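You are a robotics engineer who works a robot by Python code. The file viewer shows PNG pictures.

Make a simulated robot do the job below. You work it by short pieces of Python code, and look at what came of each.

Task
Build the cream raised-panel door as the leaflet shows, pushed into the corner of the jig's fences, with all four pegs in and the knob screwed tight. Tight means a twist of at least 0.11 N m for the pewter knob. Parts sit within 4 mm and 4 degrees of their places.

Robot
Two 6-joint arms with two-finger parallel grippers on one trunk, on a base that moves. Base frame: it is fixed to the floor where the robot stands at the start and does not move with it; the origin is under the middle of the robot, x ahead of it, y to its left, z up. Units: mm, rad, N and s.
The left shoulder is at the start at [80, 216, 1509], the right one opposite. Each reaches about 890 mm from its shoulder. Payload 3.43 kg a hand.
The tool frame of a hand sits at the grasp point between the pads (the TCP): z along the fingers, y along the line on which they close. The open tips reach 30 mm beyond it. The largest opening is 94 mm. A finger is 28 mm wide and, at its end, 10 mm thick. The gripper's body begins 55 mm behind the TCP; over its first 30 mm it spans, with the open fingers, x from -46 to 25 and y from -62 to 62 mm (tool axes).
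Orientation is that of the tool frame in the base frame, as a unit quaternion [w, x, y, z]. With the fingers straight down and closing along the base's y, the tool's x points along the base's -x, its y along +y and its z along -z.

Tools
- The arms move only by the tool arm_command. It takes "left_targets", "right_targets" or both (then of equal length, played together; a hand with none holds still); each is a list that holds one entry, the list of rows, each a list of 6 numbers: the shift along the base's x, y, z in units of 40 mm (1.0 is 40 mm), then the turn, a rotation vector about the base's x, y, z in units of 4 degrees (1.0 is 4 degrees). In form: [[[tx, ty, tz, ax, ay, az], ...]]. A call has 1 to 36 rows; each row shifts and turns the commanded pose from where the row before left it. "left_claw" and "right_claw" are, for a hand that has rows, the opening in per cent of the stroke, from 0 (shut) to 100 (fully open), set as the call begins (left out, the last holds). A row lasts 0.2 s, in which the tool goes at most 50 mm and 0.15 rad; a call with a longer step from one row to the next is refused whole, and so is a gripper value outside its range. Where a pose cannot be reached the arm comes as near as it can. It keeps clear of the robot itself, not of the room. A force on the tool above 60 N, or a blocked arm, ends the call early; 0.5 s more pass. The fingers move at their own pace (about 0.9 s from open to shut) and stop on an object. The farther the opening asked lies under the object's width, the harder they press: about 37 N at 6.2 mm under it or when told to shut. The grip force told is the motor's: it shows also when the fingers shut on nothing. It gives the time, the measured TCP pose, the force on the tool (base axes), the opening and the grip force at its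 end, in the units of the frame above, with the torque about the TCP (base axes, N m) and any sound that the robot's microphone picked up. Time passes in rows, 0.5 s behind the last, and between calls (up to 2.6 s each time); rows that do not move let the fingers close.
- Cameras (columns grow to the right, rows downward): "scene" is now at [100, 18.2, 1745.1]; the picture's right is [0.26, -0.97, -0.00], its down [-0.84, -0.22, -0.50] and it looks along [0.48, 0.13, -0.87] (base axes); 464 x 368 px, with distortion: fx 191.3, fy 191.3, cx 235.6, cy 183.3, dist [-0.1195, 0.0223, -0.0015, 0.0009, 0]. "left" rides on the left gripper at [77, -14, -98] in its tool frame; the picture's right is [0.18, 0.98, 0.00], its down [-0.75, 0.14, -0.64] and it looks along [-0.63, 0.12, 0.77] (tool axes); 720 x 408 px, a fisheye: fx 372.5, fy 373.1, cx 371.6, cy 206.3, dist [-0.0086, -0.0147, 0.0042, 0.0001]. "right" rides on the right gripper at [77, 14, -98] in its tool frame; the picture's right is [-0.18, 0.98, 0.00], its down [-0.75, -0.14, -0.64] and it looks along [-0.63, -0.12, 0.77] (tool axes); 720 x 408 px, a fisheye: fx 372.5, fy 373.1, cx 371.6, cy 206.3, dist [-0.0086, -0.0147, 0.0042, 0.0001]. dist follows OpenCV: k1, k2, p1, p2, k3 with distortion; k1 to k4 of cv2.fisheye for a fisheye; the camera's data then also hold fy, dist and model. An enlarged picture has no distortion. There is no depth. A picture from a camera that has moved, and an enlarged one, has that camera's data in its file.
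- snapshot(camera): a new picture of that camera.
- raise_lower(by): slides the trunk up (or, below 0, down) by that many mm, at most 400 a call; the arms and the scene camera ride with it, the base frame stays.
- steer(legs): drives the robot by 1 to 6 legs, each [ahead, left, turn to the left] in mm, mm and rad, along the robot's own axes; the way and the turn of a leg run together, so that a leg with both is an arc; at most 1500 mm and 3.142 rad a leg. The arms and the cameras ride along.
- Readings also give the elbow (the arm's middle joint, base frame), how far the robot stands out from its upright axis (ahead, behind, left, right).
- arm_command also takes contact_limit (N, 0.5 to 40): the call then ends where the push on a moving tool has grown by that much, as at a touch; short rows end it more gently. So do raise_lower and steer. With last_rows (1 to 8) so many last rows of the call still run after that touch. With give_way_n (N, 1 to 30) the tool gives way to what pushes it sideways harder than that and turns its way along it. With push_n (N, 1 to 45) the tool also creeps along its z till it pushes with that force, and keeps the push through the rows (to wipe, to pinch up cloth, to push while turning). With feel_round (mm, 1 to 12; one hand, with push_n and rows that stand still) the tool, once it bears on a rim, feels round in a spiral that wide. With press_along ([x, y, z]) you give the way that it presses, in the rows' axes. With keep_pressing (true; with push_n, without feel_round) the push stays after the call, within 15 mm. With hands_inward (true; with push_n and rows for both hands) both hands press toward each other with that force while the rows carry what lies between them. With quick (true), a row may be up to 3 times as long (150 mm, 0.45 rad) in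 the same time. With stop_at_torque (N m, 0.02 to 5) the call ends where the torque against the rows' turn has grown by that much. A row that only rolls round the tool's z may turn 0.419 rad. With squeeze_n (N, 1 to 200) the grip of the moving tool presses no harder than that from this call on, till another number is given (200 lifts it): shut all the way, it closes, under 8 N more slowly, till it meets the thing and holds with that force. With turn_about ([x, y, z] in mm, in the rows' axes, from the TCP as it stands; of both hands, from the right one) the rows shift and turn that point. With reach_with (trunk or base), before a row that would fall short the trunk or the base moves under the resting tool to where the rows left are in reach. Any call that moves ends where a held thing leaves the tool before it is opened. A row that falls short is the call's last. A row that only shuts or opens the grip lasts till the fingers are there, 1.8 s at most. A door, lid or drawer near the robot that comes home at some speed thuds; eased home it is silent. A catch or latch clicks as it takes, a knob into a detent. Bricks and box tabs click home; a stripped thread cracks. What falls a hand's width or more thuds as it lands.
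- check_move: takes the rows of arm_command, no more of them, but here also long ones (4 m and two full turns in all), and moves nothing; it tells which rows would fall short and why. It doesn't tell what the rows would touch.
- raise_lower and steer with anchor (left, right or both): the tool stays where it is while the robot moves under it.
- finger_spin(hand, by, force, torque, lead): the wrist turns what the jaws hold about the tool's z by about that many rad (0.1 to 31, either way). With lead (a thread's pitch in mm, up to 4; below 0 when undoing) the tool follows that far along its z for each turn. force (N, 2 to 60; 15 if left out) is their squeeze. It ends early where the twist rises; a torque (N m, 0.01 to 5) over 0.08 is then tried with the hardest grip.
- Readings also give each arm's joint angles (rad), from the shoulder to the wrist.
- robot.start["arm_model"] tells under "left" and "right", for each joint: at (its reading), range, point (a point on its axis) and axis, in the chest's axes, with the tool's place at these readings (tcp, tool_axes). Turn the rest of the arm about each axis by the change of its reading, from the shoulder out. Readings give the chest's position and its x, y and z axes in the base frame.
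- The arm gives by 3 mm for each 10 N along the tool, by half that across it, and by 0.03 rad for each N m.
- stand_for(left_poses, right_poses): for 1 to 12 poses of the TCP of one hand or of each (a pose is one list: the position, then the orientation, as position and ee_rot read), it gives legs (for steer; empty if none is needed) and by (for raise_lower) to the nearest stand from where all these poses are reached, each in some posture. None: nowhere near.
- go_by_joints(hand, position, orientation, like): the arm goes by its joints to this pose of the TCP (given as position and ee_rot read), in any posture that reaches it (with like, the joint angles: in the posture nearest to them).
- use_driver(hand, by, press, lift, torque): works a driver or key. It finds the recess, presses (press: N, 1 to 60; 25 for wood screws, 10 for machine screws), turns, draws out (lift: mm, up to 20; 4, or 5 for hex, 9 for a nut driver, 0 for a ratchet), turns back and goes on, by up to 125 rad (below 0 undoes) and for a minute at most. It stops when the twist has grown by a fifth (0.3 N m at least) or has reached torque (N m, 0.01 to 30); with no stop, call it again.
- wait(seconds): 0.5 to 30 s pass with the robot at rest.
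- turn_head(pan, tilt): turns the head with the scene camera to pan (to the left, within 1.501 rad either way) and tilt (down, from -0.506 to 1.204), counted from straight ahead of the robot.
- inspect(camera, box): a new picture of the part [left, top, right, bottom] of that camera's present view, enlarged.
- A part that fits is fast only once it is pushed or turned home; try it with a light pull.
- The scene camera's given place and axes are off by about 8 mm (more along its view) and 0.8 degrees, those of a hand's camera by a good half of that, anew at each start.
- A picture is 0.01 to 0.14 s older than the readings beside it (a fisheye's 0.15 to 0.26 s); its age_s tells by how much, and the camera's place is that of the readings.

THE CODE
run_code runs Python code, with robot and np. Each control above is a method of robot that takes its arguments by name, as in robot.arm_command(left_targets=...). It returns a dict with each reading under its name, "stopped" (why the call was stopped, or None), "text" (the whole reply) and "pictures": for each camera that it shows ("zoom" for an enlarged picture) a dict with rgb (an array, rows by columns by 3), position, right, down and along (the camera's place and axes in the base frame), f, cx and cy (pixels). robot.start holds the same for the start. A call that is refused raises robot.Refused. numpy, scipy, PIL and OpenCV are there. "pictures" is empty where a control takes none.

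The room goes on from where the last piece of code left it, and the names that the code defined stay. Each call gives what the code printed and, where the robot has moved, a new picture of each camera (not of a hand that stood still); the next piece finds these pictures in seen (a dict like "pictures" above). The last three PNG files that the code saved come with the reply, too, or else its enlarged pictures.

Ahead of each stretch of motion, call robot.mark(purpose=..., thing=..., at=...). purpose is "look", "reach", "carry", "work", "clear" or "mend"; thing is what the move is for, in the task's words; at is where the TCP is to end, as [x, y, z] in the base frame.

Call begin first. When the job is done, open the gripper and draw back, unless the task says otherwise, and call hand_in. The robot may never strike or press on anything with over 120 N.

Request:
begin()

```text
The code runs in /workdir/runs/start0.
t: 0.0
left_position: [529.4, 237.8, 1071.6]
left_ee_rot: [0.0, -0.001, 1.0, 0.001]
left_force: [0.7, -0.6, 0.4]
left_ft_torque: [-0.01, 0.0, 0.0]
left_grip_width: 93.9
left_finger_force: 0.0
left_joint angles: [0.052, 0.316, 0.0, 1.693, 0.0, -2.009, -0.052]
left_elbow: [227.3, 221.7, 1174.6]
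right_position: [442.1, -581.1, 1096.6]
right_ee_rot: [0.0, -0.001, 1.0, 0.001]
right_force: [-0.4, -0.3, -0.2]
right_ft_torque: [-0.01, -0.01, 0.01]
right_grip_width: 93.9
right_finger_force: 0.0
right_joint angles: [0.792, 0.506, 0.0, 1.475, 0.0, -1.981, -0.792]
right_elbow: [225.9, -365.6, 1208.4]
trunk travel left (down, up): [-840.0, 0.0]
robot x, y, heading: [-1.1, 1.0, -0.002]
stands out: [577.0, 332.0, 304.0, 644.0]
chest position: [-0.3, 0.3, 1508.6]
chest axes: [[1.0, 0.0, -0.0002], [0.0, 1.0, 0.0001], [0.0002, -0.0001, 1.0]]
head pan, tilt: [0.258, 1.045]
at 0 s; pictures: scene, right, left
```

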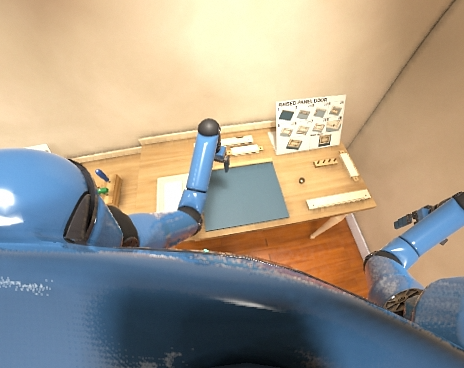

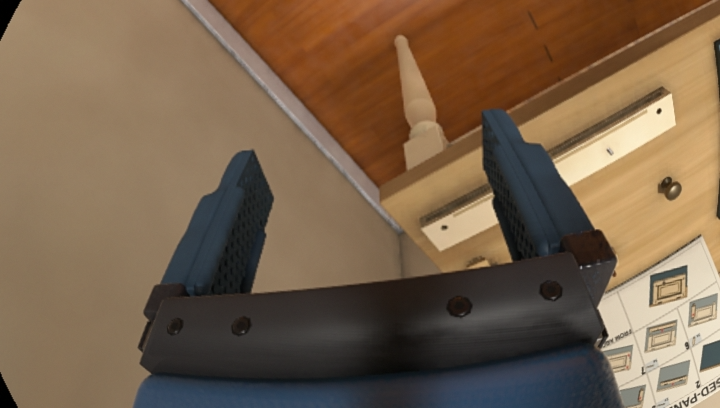

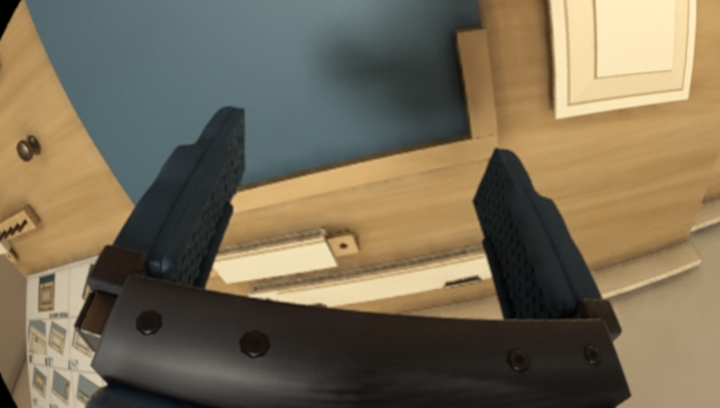

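```python
from PIL import Image
import cv2, os
print(robot.start.keys())
print(robot.start['arm_model'])
for k,v in robot.start['pictures'].items():
    print(k,{a:b for a,b in v.items() if a!='rgb'})
r=robot.inspect(camera='scene',box=[270,90,355,160])
z=r['pictures']['zoom']; print(z['rgb'].shape, {a:b for a,b in z.items() if a!='rgb'})
print(r['text'])
```

```text
dict_keys(['stopped', 'text', 't', 'left_position', 'left_ee_rot', 'left_force', 'left_ft_torque', 'left_grip_width', 'left_finger_force', 'left_joint angles', 'left_elbow', 'right_position', 'right_ee_rot', 'right_force', 'right_ft_torque', 'right_grip_width', 'right_finger_force', 'right_joint angles', 'right_elbow', 'trunk travel left (down, up)', 'robot x, y, heading', 'stands out', 'chest position', 'chest axes', 'head pan, tilt', 'pictures', 'arm_model'])
{'left': {'at': [0.05306, 0.31643, 0.0, 1.69297, 0.0, -2.00922, -0.05306], 'range': [[-1.8675, 1.8675], [-1.15192, 2.16421], [0.0, 0.0], [0.03491, 2.56563], [-2.86234, 2.86234], [-2.00713, 2.00713], [-3.00197, 3.00197]], 'point': [[79.6, 215.8, 102.1], [79.7, 215.7, 0.2], [113.5, 217.5, -103.1], [227.4, 223.6, -332.7], [335.0, 229.3, -323.0], [530.2, 239.7, -231.3], [530.2, 239.7, -301.3]], 'axis': [[-0.0002, 0.0001, 1.0], [0.0531, -0.9986, 0.0001], [0.0, 0.0, 0.0], [0.0531, -0.9986, 0.0001], [-0.904, -0.0481, -0.4248], [0.0531, -0.9986, 0.0], [-0.0003, 0.0, 1.0]], 'slides': [False, False, False, False, False, False, False], 'tcp': [530.3, 239.7, -436.3], 'tool_axes': [[-1.0, -0.0001, -0.0003], [-0.0001, 1.0, 0.0], [0.0003, 0.0, -1.0]]}, 'right': {'at': [0.79238, 0.50527, 0.0, 1.4748, 0.0, -1.98008, -0.79238], 'range': [[-1.8675, 1.8675], [-1.15192, 2.16421], [0.0, 0.0], [0.03491, 2.56563], [-2.86234, 2.86234], [-2.00713, 2.00713], [-3.00197, 3.00197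]], 'point': [[79.6, -215.5, 102.1], [79.7, -215.5, 0.2], [116.6, -253.0, -94.9], [225.6, -363.5, -298.9], [301.4, -440.4, -292.4], [440.5, -581.4, -206.4], [440.5, -581.5, -276.4]], 'axis': [[0.0002, -0.0001, -1.0], [-0.7121, -0.7021, -0.0001], [0.0, 0.0, 0.0], [-0.7121, -0.7021, -0.0001], [0.644, -0.6532, 0.3982], [-0.7121, -0.7021, -0.0001], [0.0002, -0.0001, -1.0]], 'slides': [False, False, False, False, False, False, False], 'tcp': [440.6, -581.5, -411.4], 'tool_axes': [[-1.0, 0.0, -0.0002], [0.0, 1.0, -0.0001], [0.0002, -0.0001, -1.0]]}}
scene {'position': array([ 100. ,   18.2, 1745.1]), 'right': array([ 2.551e-01, -9.669e-01, -1.000e-04]), 'down': array([-0.837 , -0.2208, -0.5006]), 'along': array([ 0.484 ,  0.1278, -0.8657]), 'f': 191.3, 'cx': 235.6, 'cy': 183.3, 'fy': 191.3, 'dist': array([-0.1195,  0.0223, -0.0015,  0.0009,  0.    ]), 'model': 'radial', 'age_s': 0.028}
right {'position': array([ 364.9, -567.5, 1193.4]), 'right': array([ 1.829e-01,  9.831e-01, -2.000e-04]), 'down': array([ 0.7546, -0.1403,  0.6411]), 'along': array([ 0.6302, -0.1174, -0.7675]), 'f': 372.5, 'cx': 371.6, 'cy': 206.3, 'fy': 373.1, 'dist': array([-0.0086, -0.0147,  0.0042,  0.0001]), 'model': 'fisheye', 'age_s': 0.178}
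left {'position': array([ 452.3,  225.3, 1169.8]), 'right': array([-1.850e-01,  9.828e-01,  4.000e-04]), 'down': array([0.7544, 0.1417, 0.641 ]), 'along': array([ 0.6299,  0.1187, -0.7676]), 'f': 372.5, 'cx': 371.6, 'cy': 206.3, 'fy': 373.1, 'dist': array([-0.0086, -0.0147,  0.0042,  0.0001]), 'model': 'fisheye', 'age_s': 0.202}
(374, 464, 3) {'position': array([ 100. ,   18.2, 1745.1]), 'right': array([ 2.551e-01, -9.669e-01, -1.000e-04]), 'down': array([-0.837 , -0.2208, -0.5006]), 'along': array([ 0.484 ,  0.1278, -0.8657]), 'f': 930.0, 'cx': -164.6, 'cy': 487.6, 'age_s': 0.028}
4.86 times; it has an f, cx and cy of its own
at 0 s; pictures: 002_zoom.png
```

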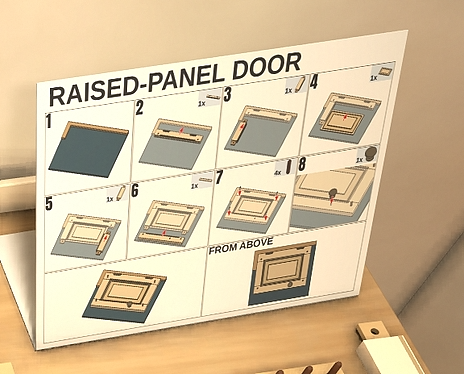

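```python
def zoom(cam,box,name=None,scale=2):
    r=robot.inspect(camera=cam,box=list(box)); z=r['pictures']['zoom']
    if name:
        im=Image.fromarray(z['rgb'].astype(np.uint8)); 
        if scale!=1: im=im.resize((int(im.width*scale),int(im.height*scale)),Image.LANCZOS)
        im.save(name)
    return z
z1=zoom('scene',[275,102,313,132],'a.png')
z2=zoom('scene',[308,100,346,130],'b.png')
z3=zoom('scene',[275,122,345,157],'c.png')
print(z1['rgb'].shape,z1['f'],z3['f'])
```

```text
(374, 464, 3) 2183.1 1178.6
at 0 s; pictures: a.png, b.png, c.png
```

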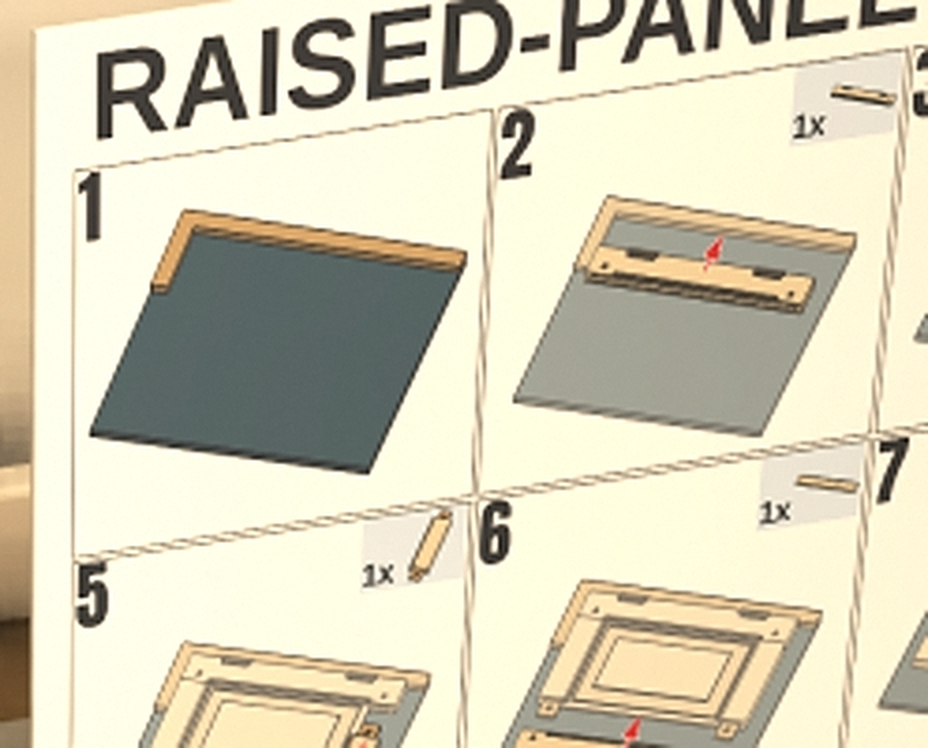

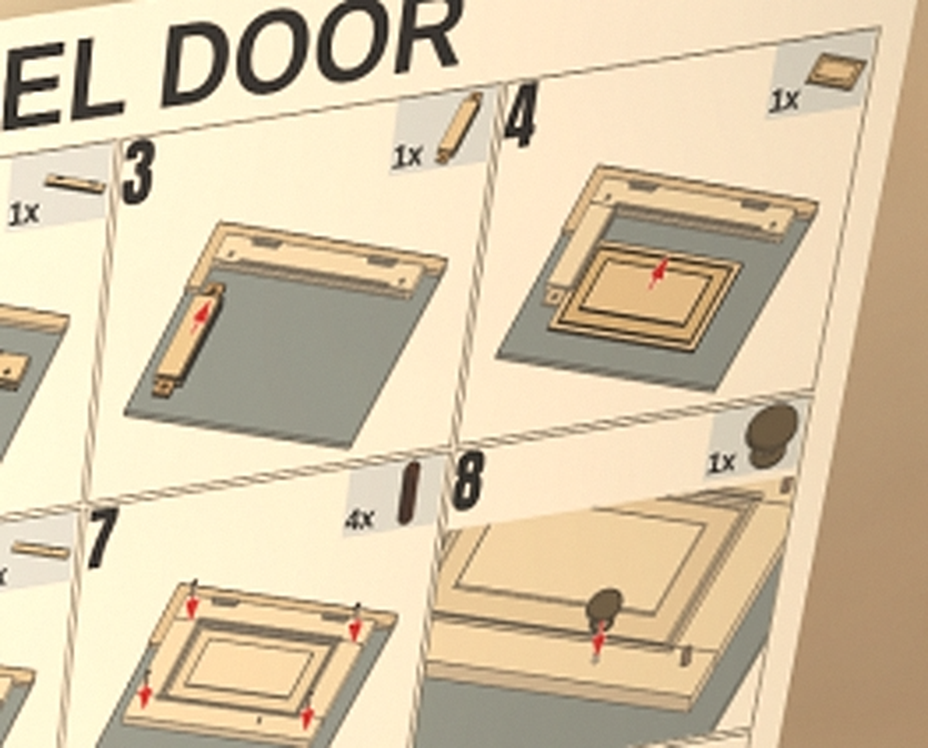

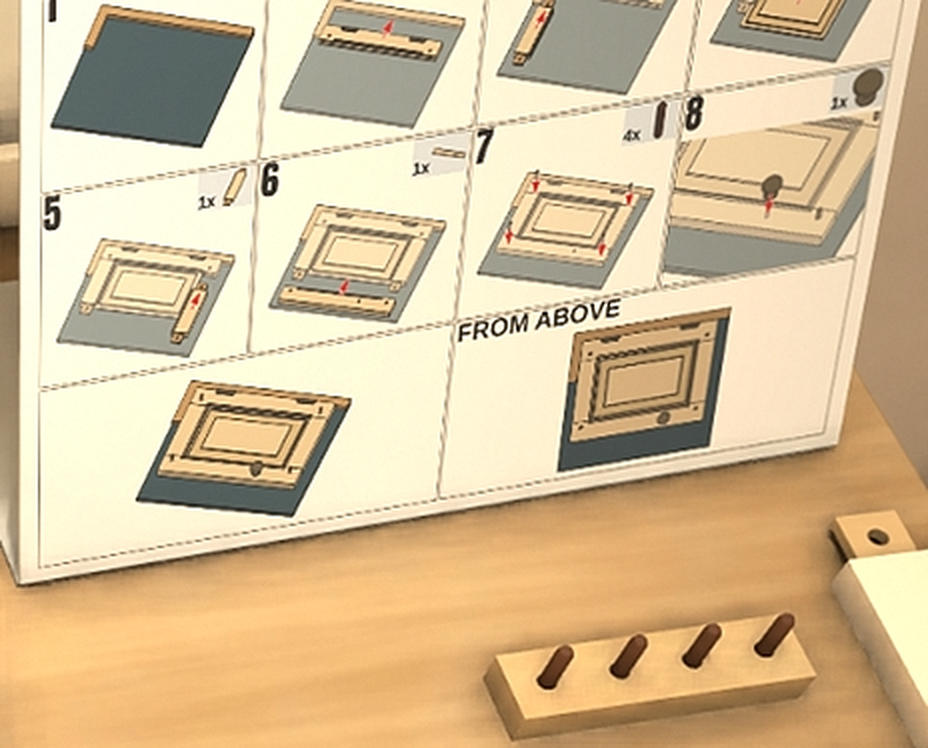

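```python
z1=zoom('scene',[290,145,380,220],'a.png')
z2=zoom('scene',[205,125,295,200],'b.png')
z3=zoom('scene',[130,140,310,260],'c.png')
```

```text
at 0 s; pictures: a.png, b.png, c.png
```

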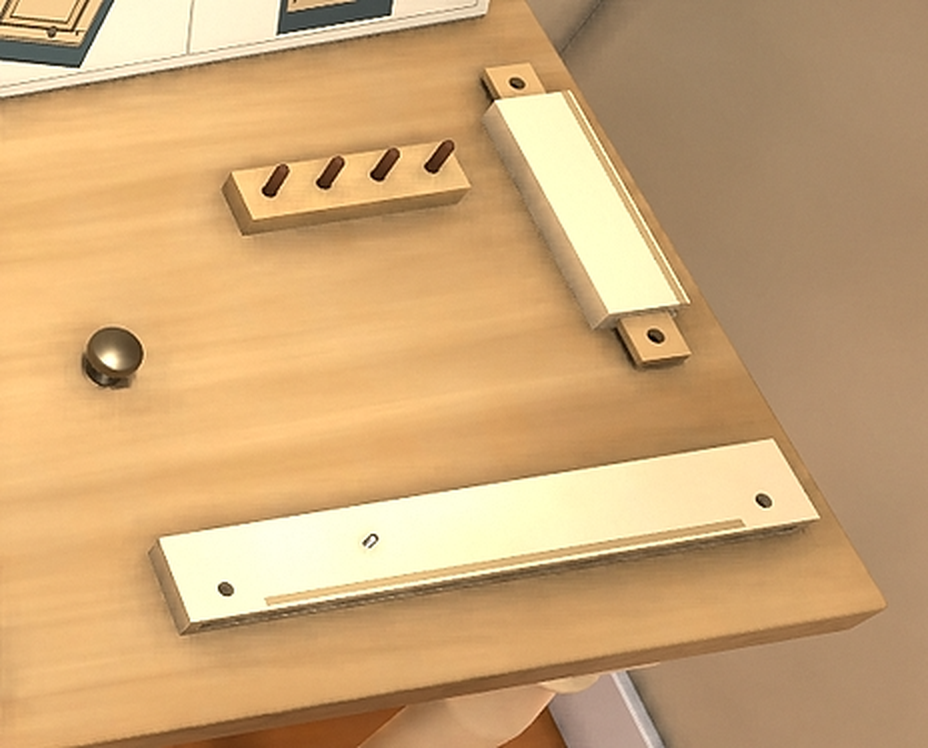

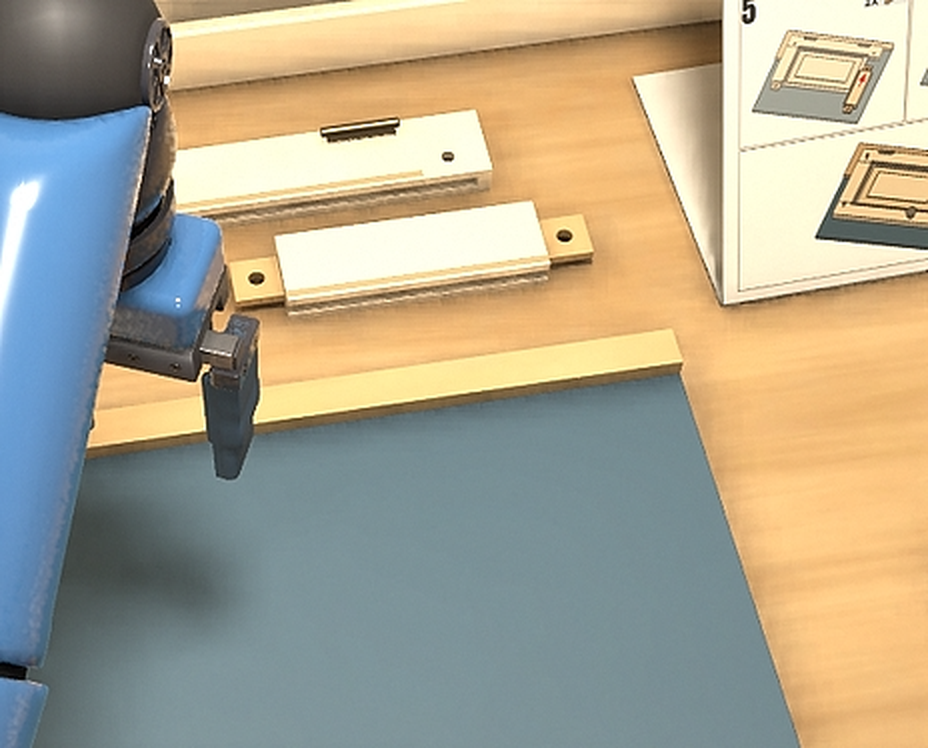

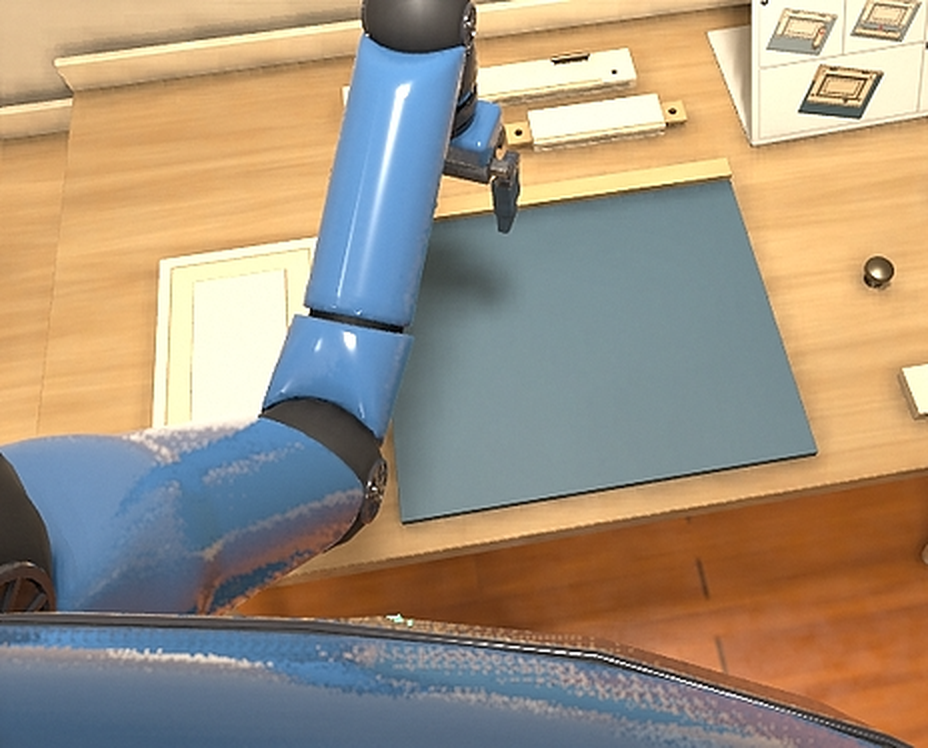

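```python
def ray(p,u,v):
    m=p.get('model'); fy=p.get('fy',p['f'])
    x=(u-p['cx'])/p['f']; y=(v-p['cy'])/fy
    if m=='fisheye':
        K=np.array([[p['f'],0,p['cx']],[0,fy,p['cy']],[0,0,1.]])
        thd=np.hypot(x,y); k=p['dist']; th=thd
        for _ in range(20):
            th=thd/(1+k[0]*th**2+k[1]*th**4+k[2]*th**6+k[3]*th**8)
        d=np.array([np.sin(th)*x/max(thd,1e-9),np.sin(th)*y/max(thd,1e-9),np.cos(th)])
    elif m=='radial':
        K=np.array([[p['f'],0,p['cx']],[0,fy,p['cy']],[0,0,1.]])
        q=cv2.undistortPointsIter(np.array([[[u,v]]],float),K,np.array(p['dist'],float),None,None,(3,100,1e-10))[0,0]
        d=np.array([q[0],q[1],1.])
    else: d=np.array([x,y,1.])
    w=d[0]*np.array(p['right'])+d[1]*np.array(p['down'])+d[2]*np.array(p['along'])
    return np.array(p['position'],float),w/np.linalg.norm(w)
def proj(p,P):
    P=np.asarray(P,float); D=P-np.array(p['position'])
    X=D@np.array(p['right']);Y=D@np.array(p['down']);Z=D@np.array(p['along'])
    m=p.get('model'); fy=p.get('fy',p['f'])
    if m=='fisheye':
        r=np.hypot(X,Y); th=np.arctan2(r,Z); k=p['dist']
        thd=th*(1+k[0]*th**2+k[1]*th**4+k[2]*th**6+k[3]*th**8)
        x=thd*X/np.maximum(r,1e-9); y=thd*Y/np.maximum(r,1e-9)
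    elif m=='radial':
        x=X/Z;y=Y/Z;k1,k2,p1,p2,k3=p['dist'];r2=x*x+y*y;c=1+k1*r2+k2*r2**2+k3*r2**3
        x,y=x*c+2*p1*x*y+p2*(r2+2*x*x), y*c+p1*(r2+2*y*y)+2*p2*x*y
    else: x=X/Z;y=Y/Z
    return np.stack([p['cx']+p['f']*x,p['cy']+fy*y],-1)
def onz(p,u,v,z):
    o,d=ray(p,u,v); return o+d*(z-o[2])/d[2]
def tri(*obs):
    A=np.zeros((3,3));b=np.zeros(3);R=[]
    for p,u,v in obs:
        o,d=ray(p,u,v);M=np.eye(3)-np.outer(d,d);A+=M;b+=M@o;R.append((o,M))
    P=np.linalg.solve(A,b);return P.round(1),[round(float(np.linalg.norm(M@(P-o))),1) for o,M in R]
S0=robot.start['pictures']
zl=zoom('left',[180,150,540,354],'a.png',1.5)
zr=zoom('right',[400,60,720,260],'b.png',1.5)
zl2=zoom('left',[420,0,720,180],'c.png',1.5)
print(zl['rgb'].shape,zr['rgb'].shape)
```

```text
(720, 720, 3) (720, 720, 3)
at 0 s; pictures: a.png, b.png, c.png
```

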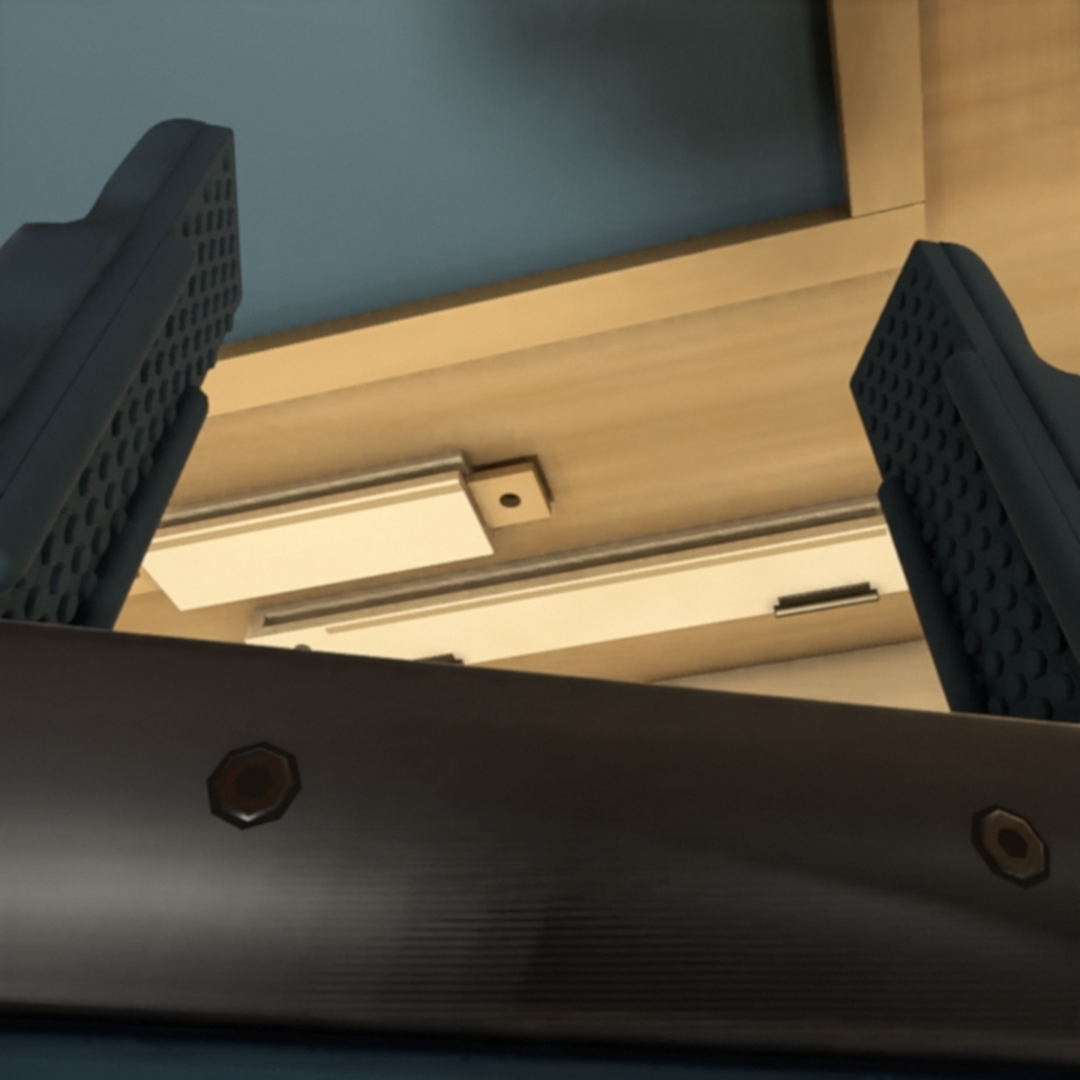

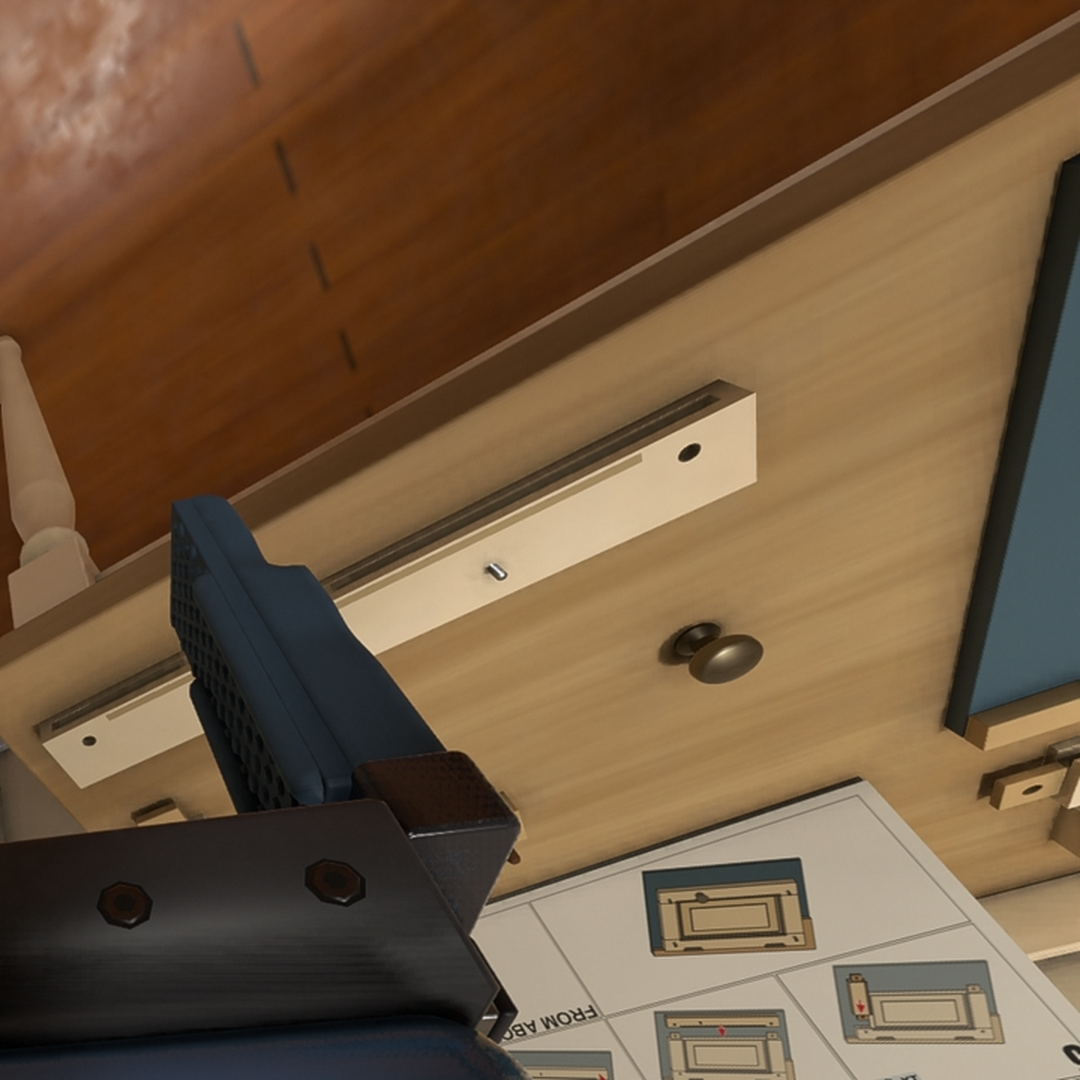

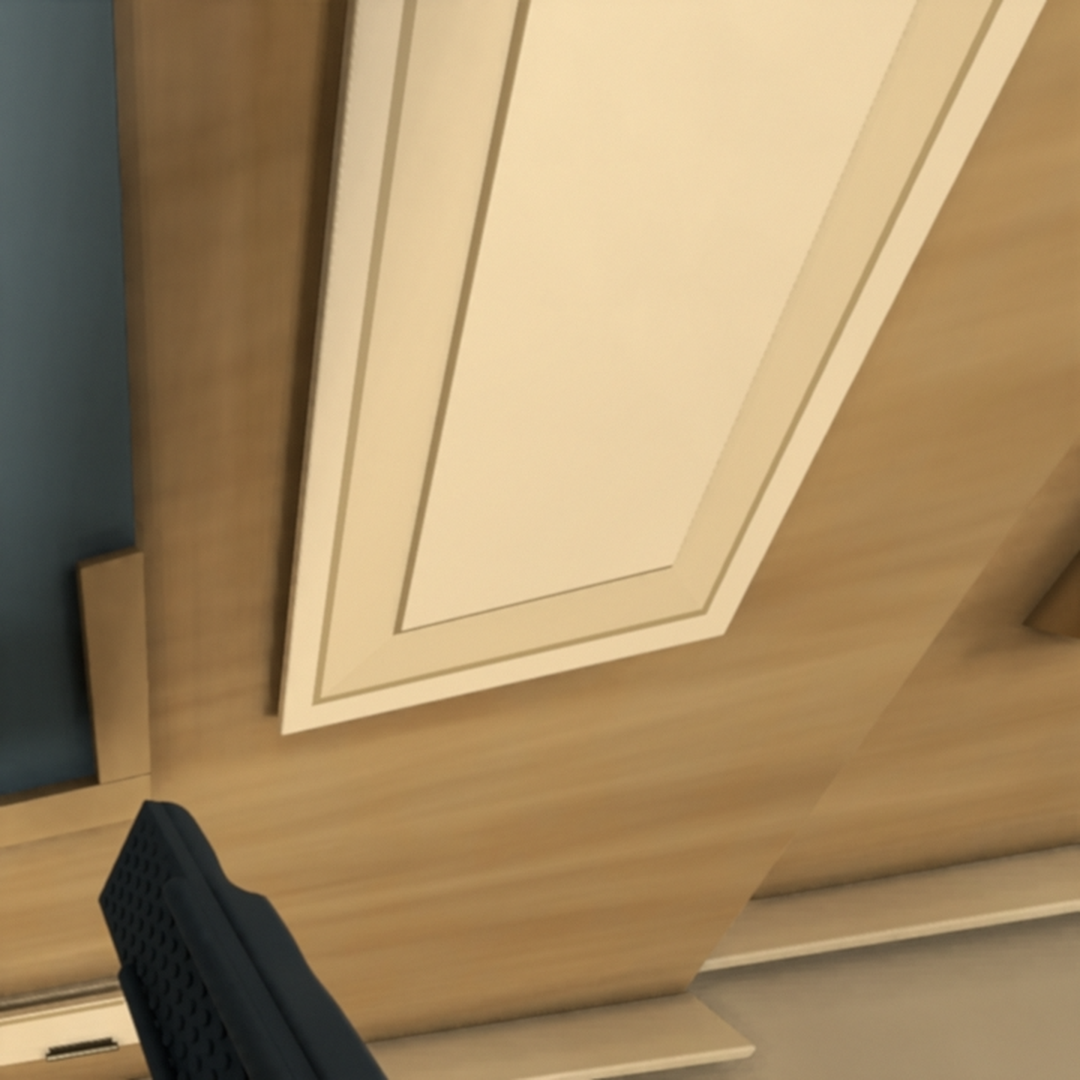

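```python
def O(p,u,v,s): return (p,(u+.5)/s-.5,(v+.5)/s-.5)
pairs={
'ks hole L':(O(z1,226,589,2),O(zr,689,452,1.5)),
'ks hole R':(O(z1,764,500,2),O(zr,89,741,1.5)),
'ks farL':(O(z1,159,538,2),O(zr,756,483,1.5)),
'ks nearL':(O(z1,189,622,2),O(zr,756,392,1.5)),
'ks farR':(O(z1,773,438,2),O(zr,80,788,1.5)),
'ks nearR':(O(z1,819,518,2),O(zr,42,741,1.5)),
'ks nearL bot':(O(z1,181,635,2),O(zr,721,379,1.5)),
'rail holeL':(O(z2,256,278,2),O(zl,510,499,1.5)),
'rail holeR':(O(z2,564,236,2),O(zr,1032,789,1.5)),
'rail farL':(O(z2,275,235,2),O(zl,493,553,1.5)),
'rail farR':(O(z2,534,201,2),O(zl,181,609,1.5)),
'panel farL':(O(z3,160,259,2),O(zl2,724,633,1.5)),
'fence endfar':(O(z2,672,329,2),O(zr,984,750,1.5)),
'mat nearR':(O(z3,817,453,2),O(zr,1075,158,1.5)),
'knob':(O(z1,114,350,2),O(zr,726,659,1.5)),
}
for k,v in pairs.items(): print(k,*tri(*v))
```

```text
ks hole L [ 554.5 -262.3  874.3] [6.4, 6.4]
ks hole R [ 680.6 -538.9  878.2] [6.8, 6.8]
ks farL [ 575.9 -225.5  874.4] [6.2, 6.2]
ks nearL [ 531.4 -245.2  873.1] [6.1, 6.1]
ks farR [ 722.9 -547.3  876.8] [7.3, 7.3]
ks nearR [ 676.7 -566.8  877.5] [7.2, 7.2]
ks nearL bot [ 530.8 -246.6  856.5] [6.3, 6.3]
rail holeL [844.4 257.5 790.7] [0.4, 0.4]
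rail holeR [849.4  67.9 869.3] [9.3, 9.3]
rail farL [866.2 251.2 811.6] [1.7, 1.7]
rail farR [904.2  90.8 846.4] [0.3, 0.3]
panel farL [478.6 528.4 927.1] [6.4, 6.4]
fence endfar [789.1  -6.4 879.2] [8.8, 8.8]
mat nearR [ 468.7 -156.   858.1] [7.7, 7.7]
knob [ 686.6 -190.2  875.8] [8.0, 8.0]
at 0 s; pictures: none, as the robot has not moved
```

```python
za=zoom('left',[0,60,160,260],'a.png',1.5)
zb=zoom('left',[0,230,170,408],'b.png',1.5)
zc=zoom('scene',[140,160,200,215],'c.png',2)
```

```text
at 0 s; pictures: a.png, b.png, c.png
```

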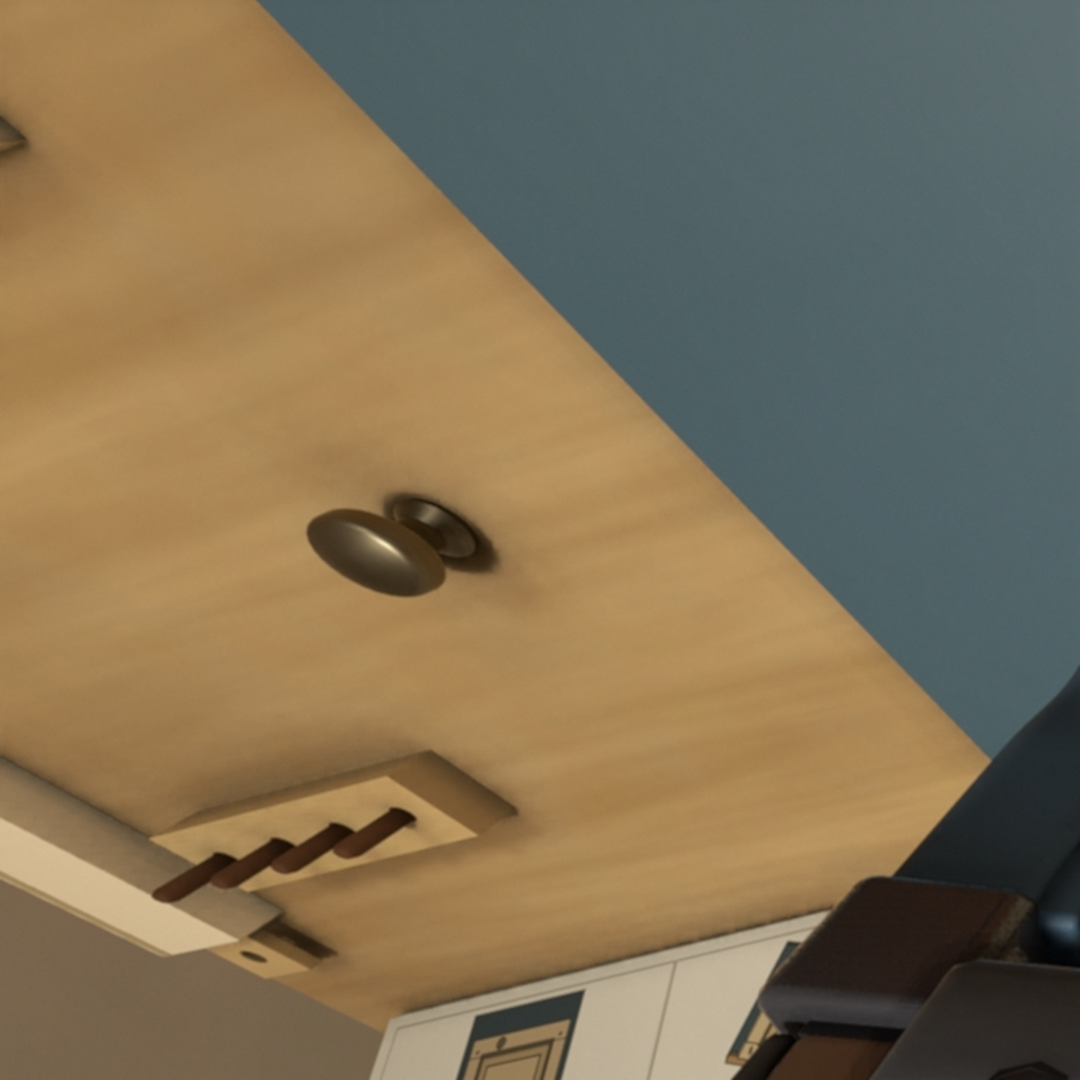

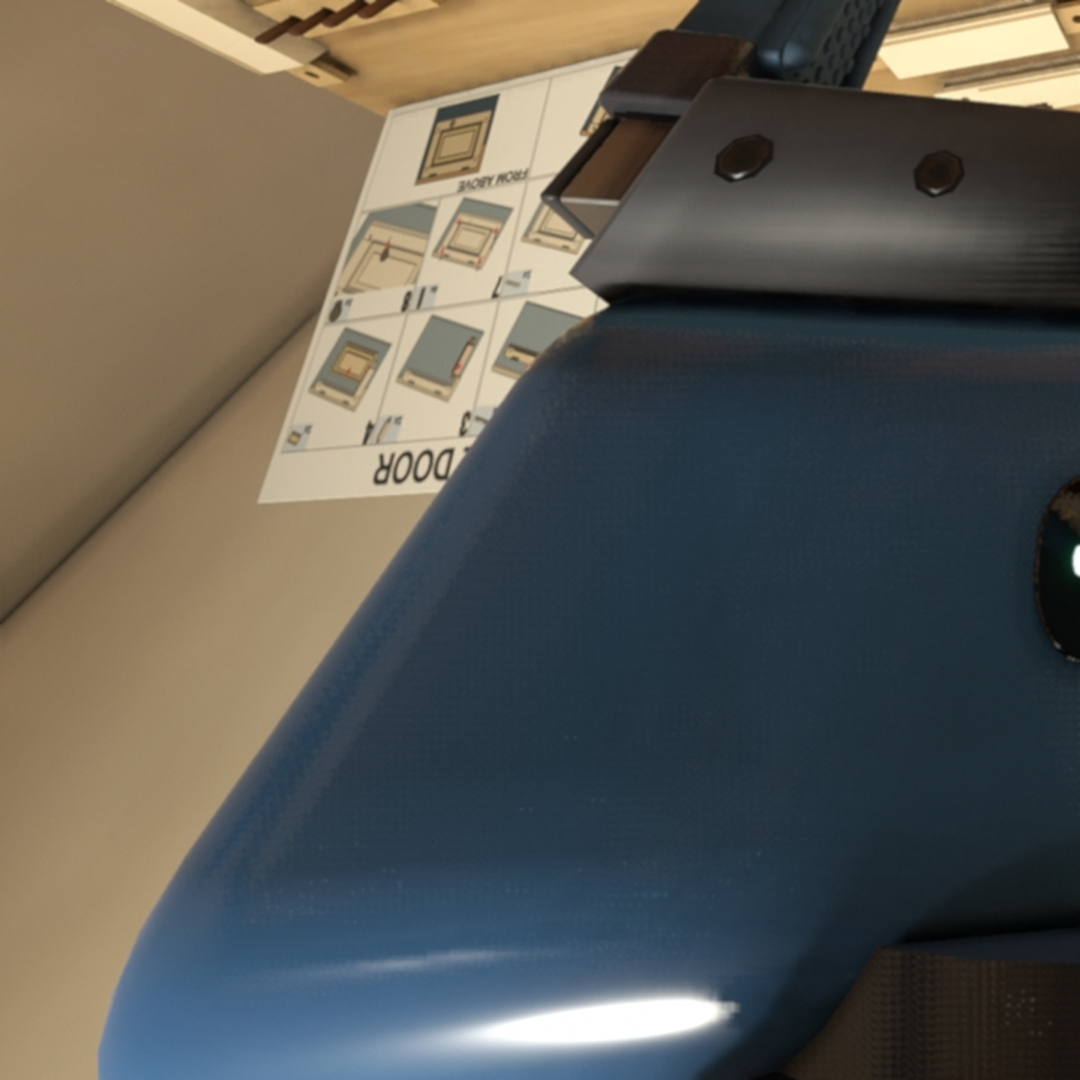

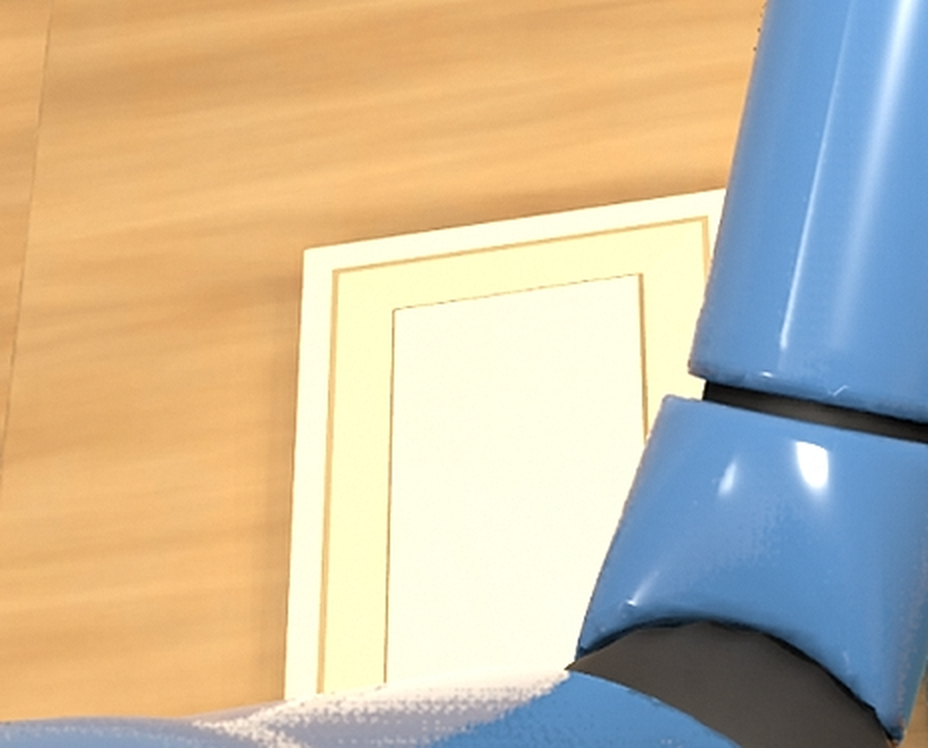

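```python
zd=zoom('scene',[205,140,245,180],'a.png',2)
ze=zoom('scene',[385,195,445,240],'b.png',2)
zf=zoom('right',[625,255,715,335],'c.png',1.5)
```

```text
at 0 s; pictures: a.png, b.png, c.png
```

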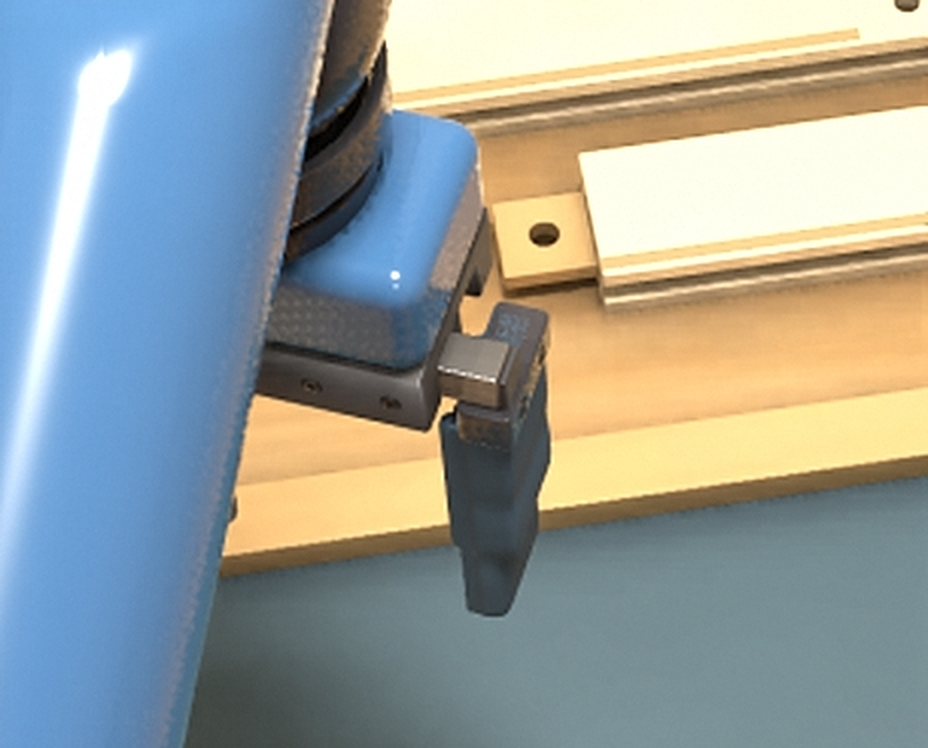

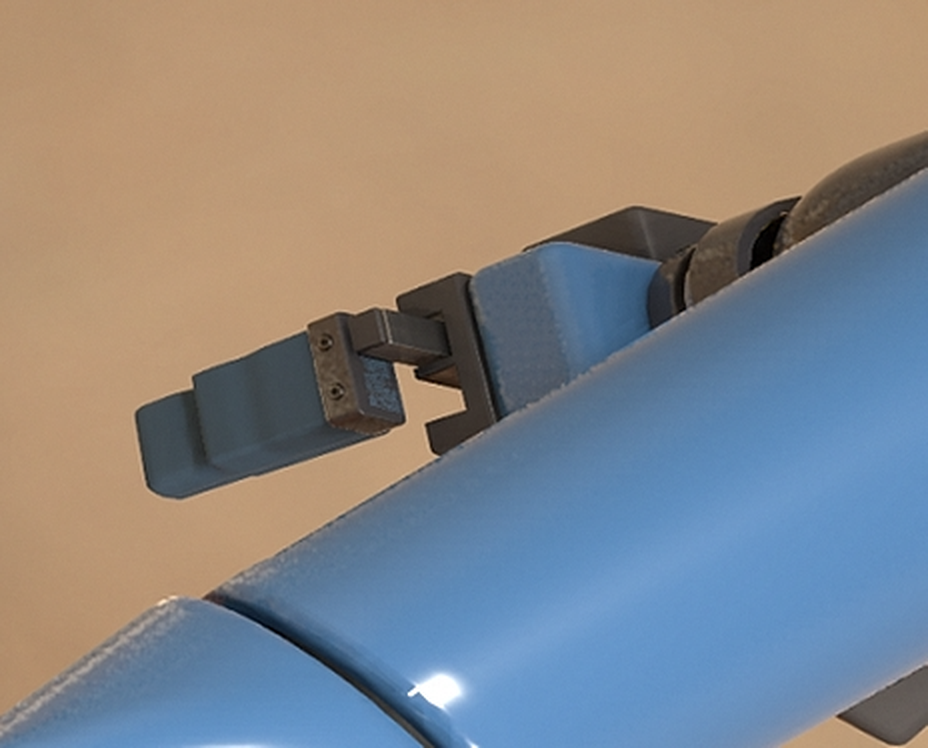

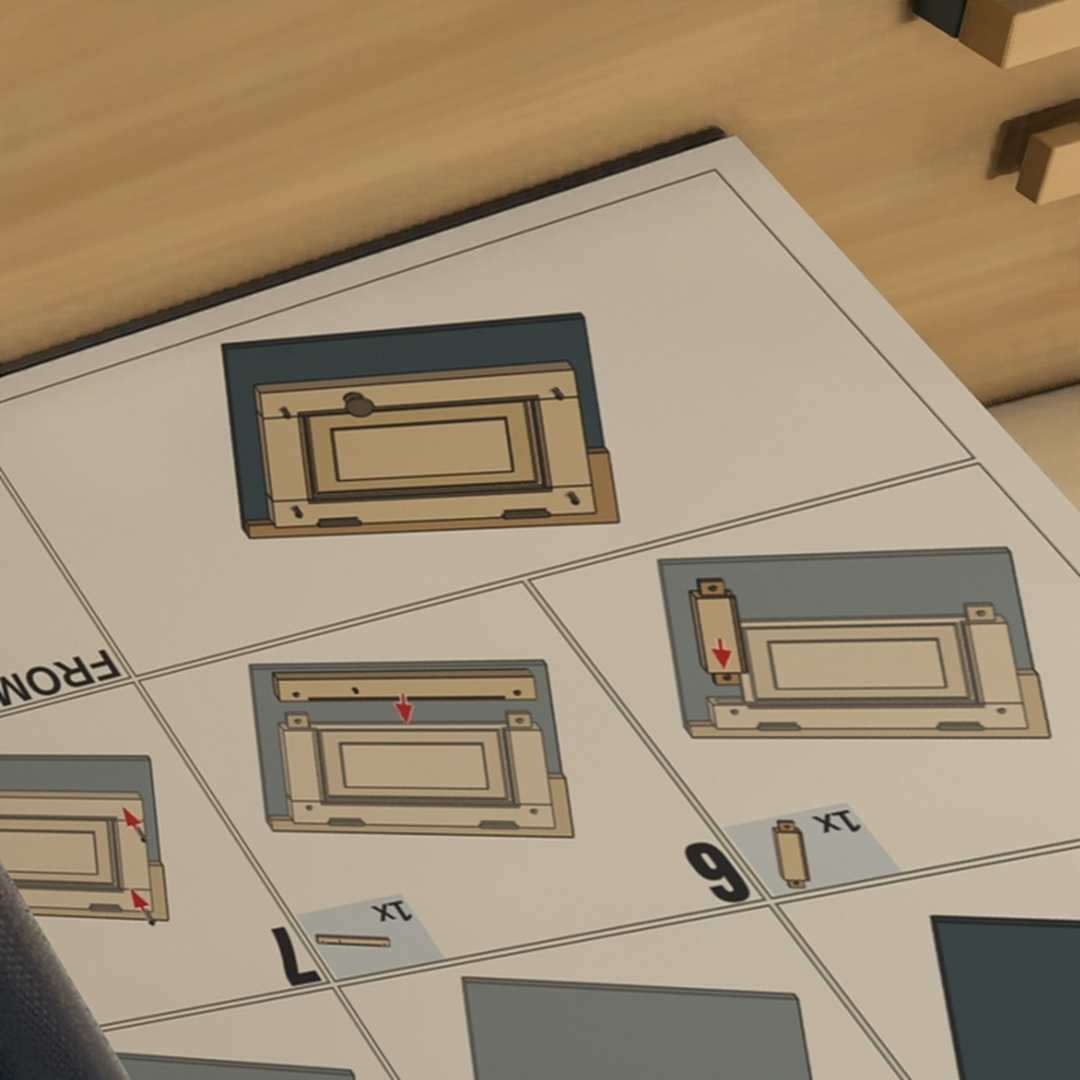

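```python
zgl=zoom('left',[110,60,640,400],'a.png',1.5)
zgr=zoom('right',[110,60,640,400],'b.png',1.5)
zg=zoom('scene',[272,92,350,158],'c.png',2)
```

```text
at 0 s; pictures: a.png, b.png, c.png
```

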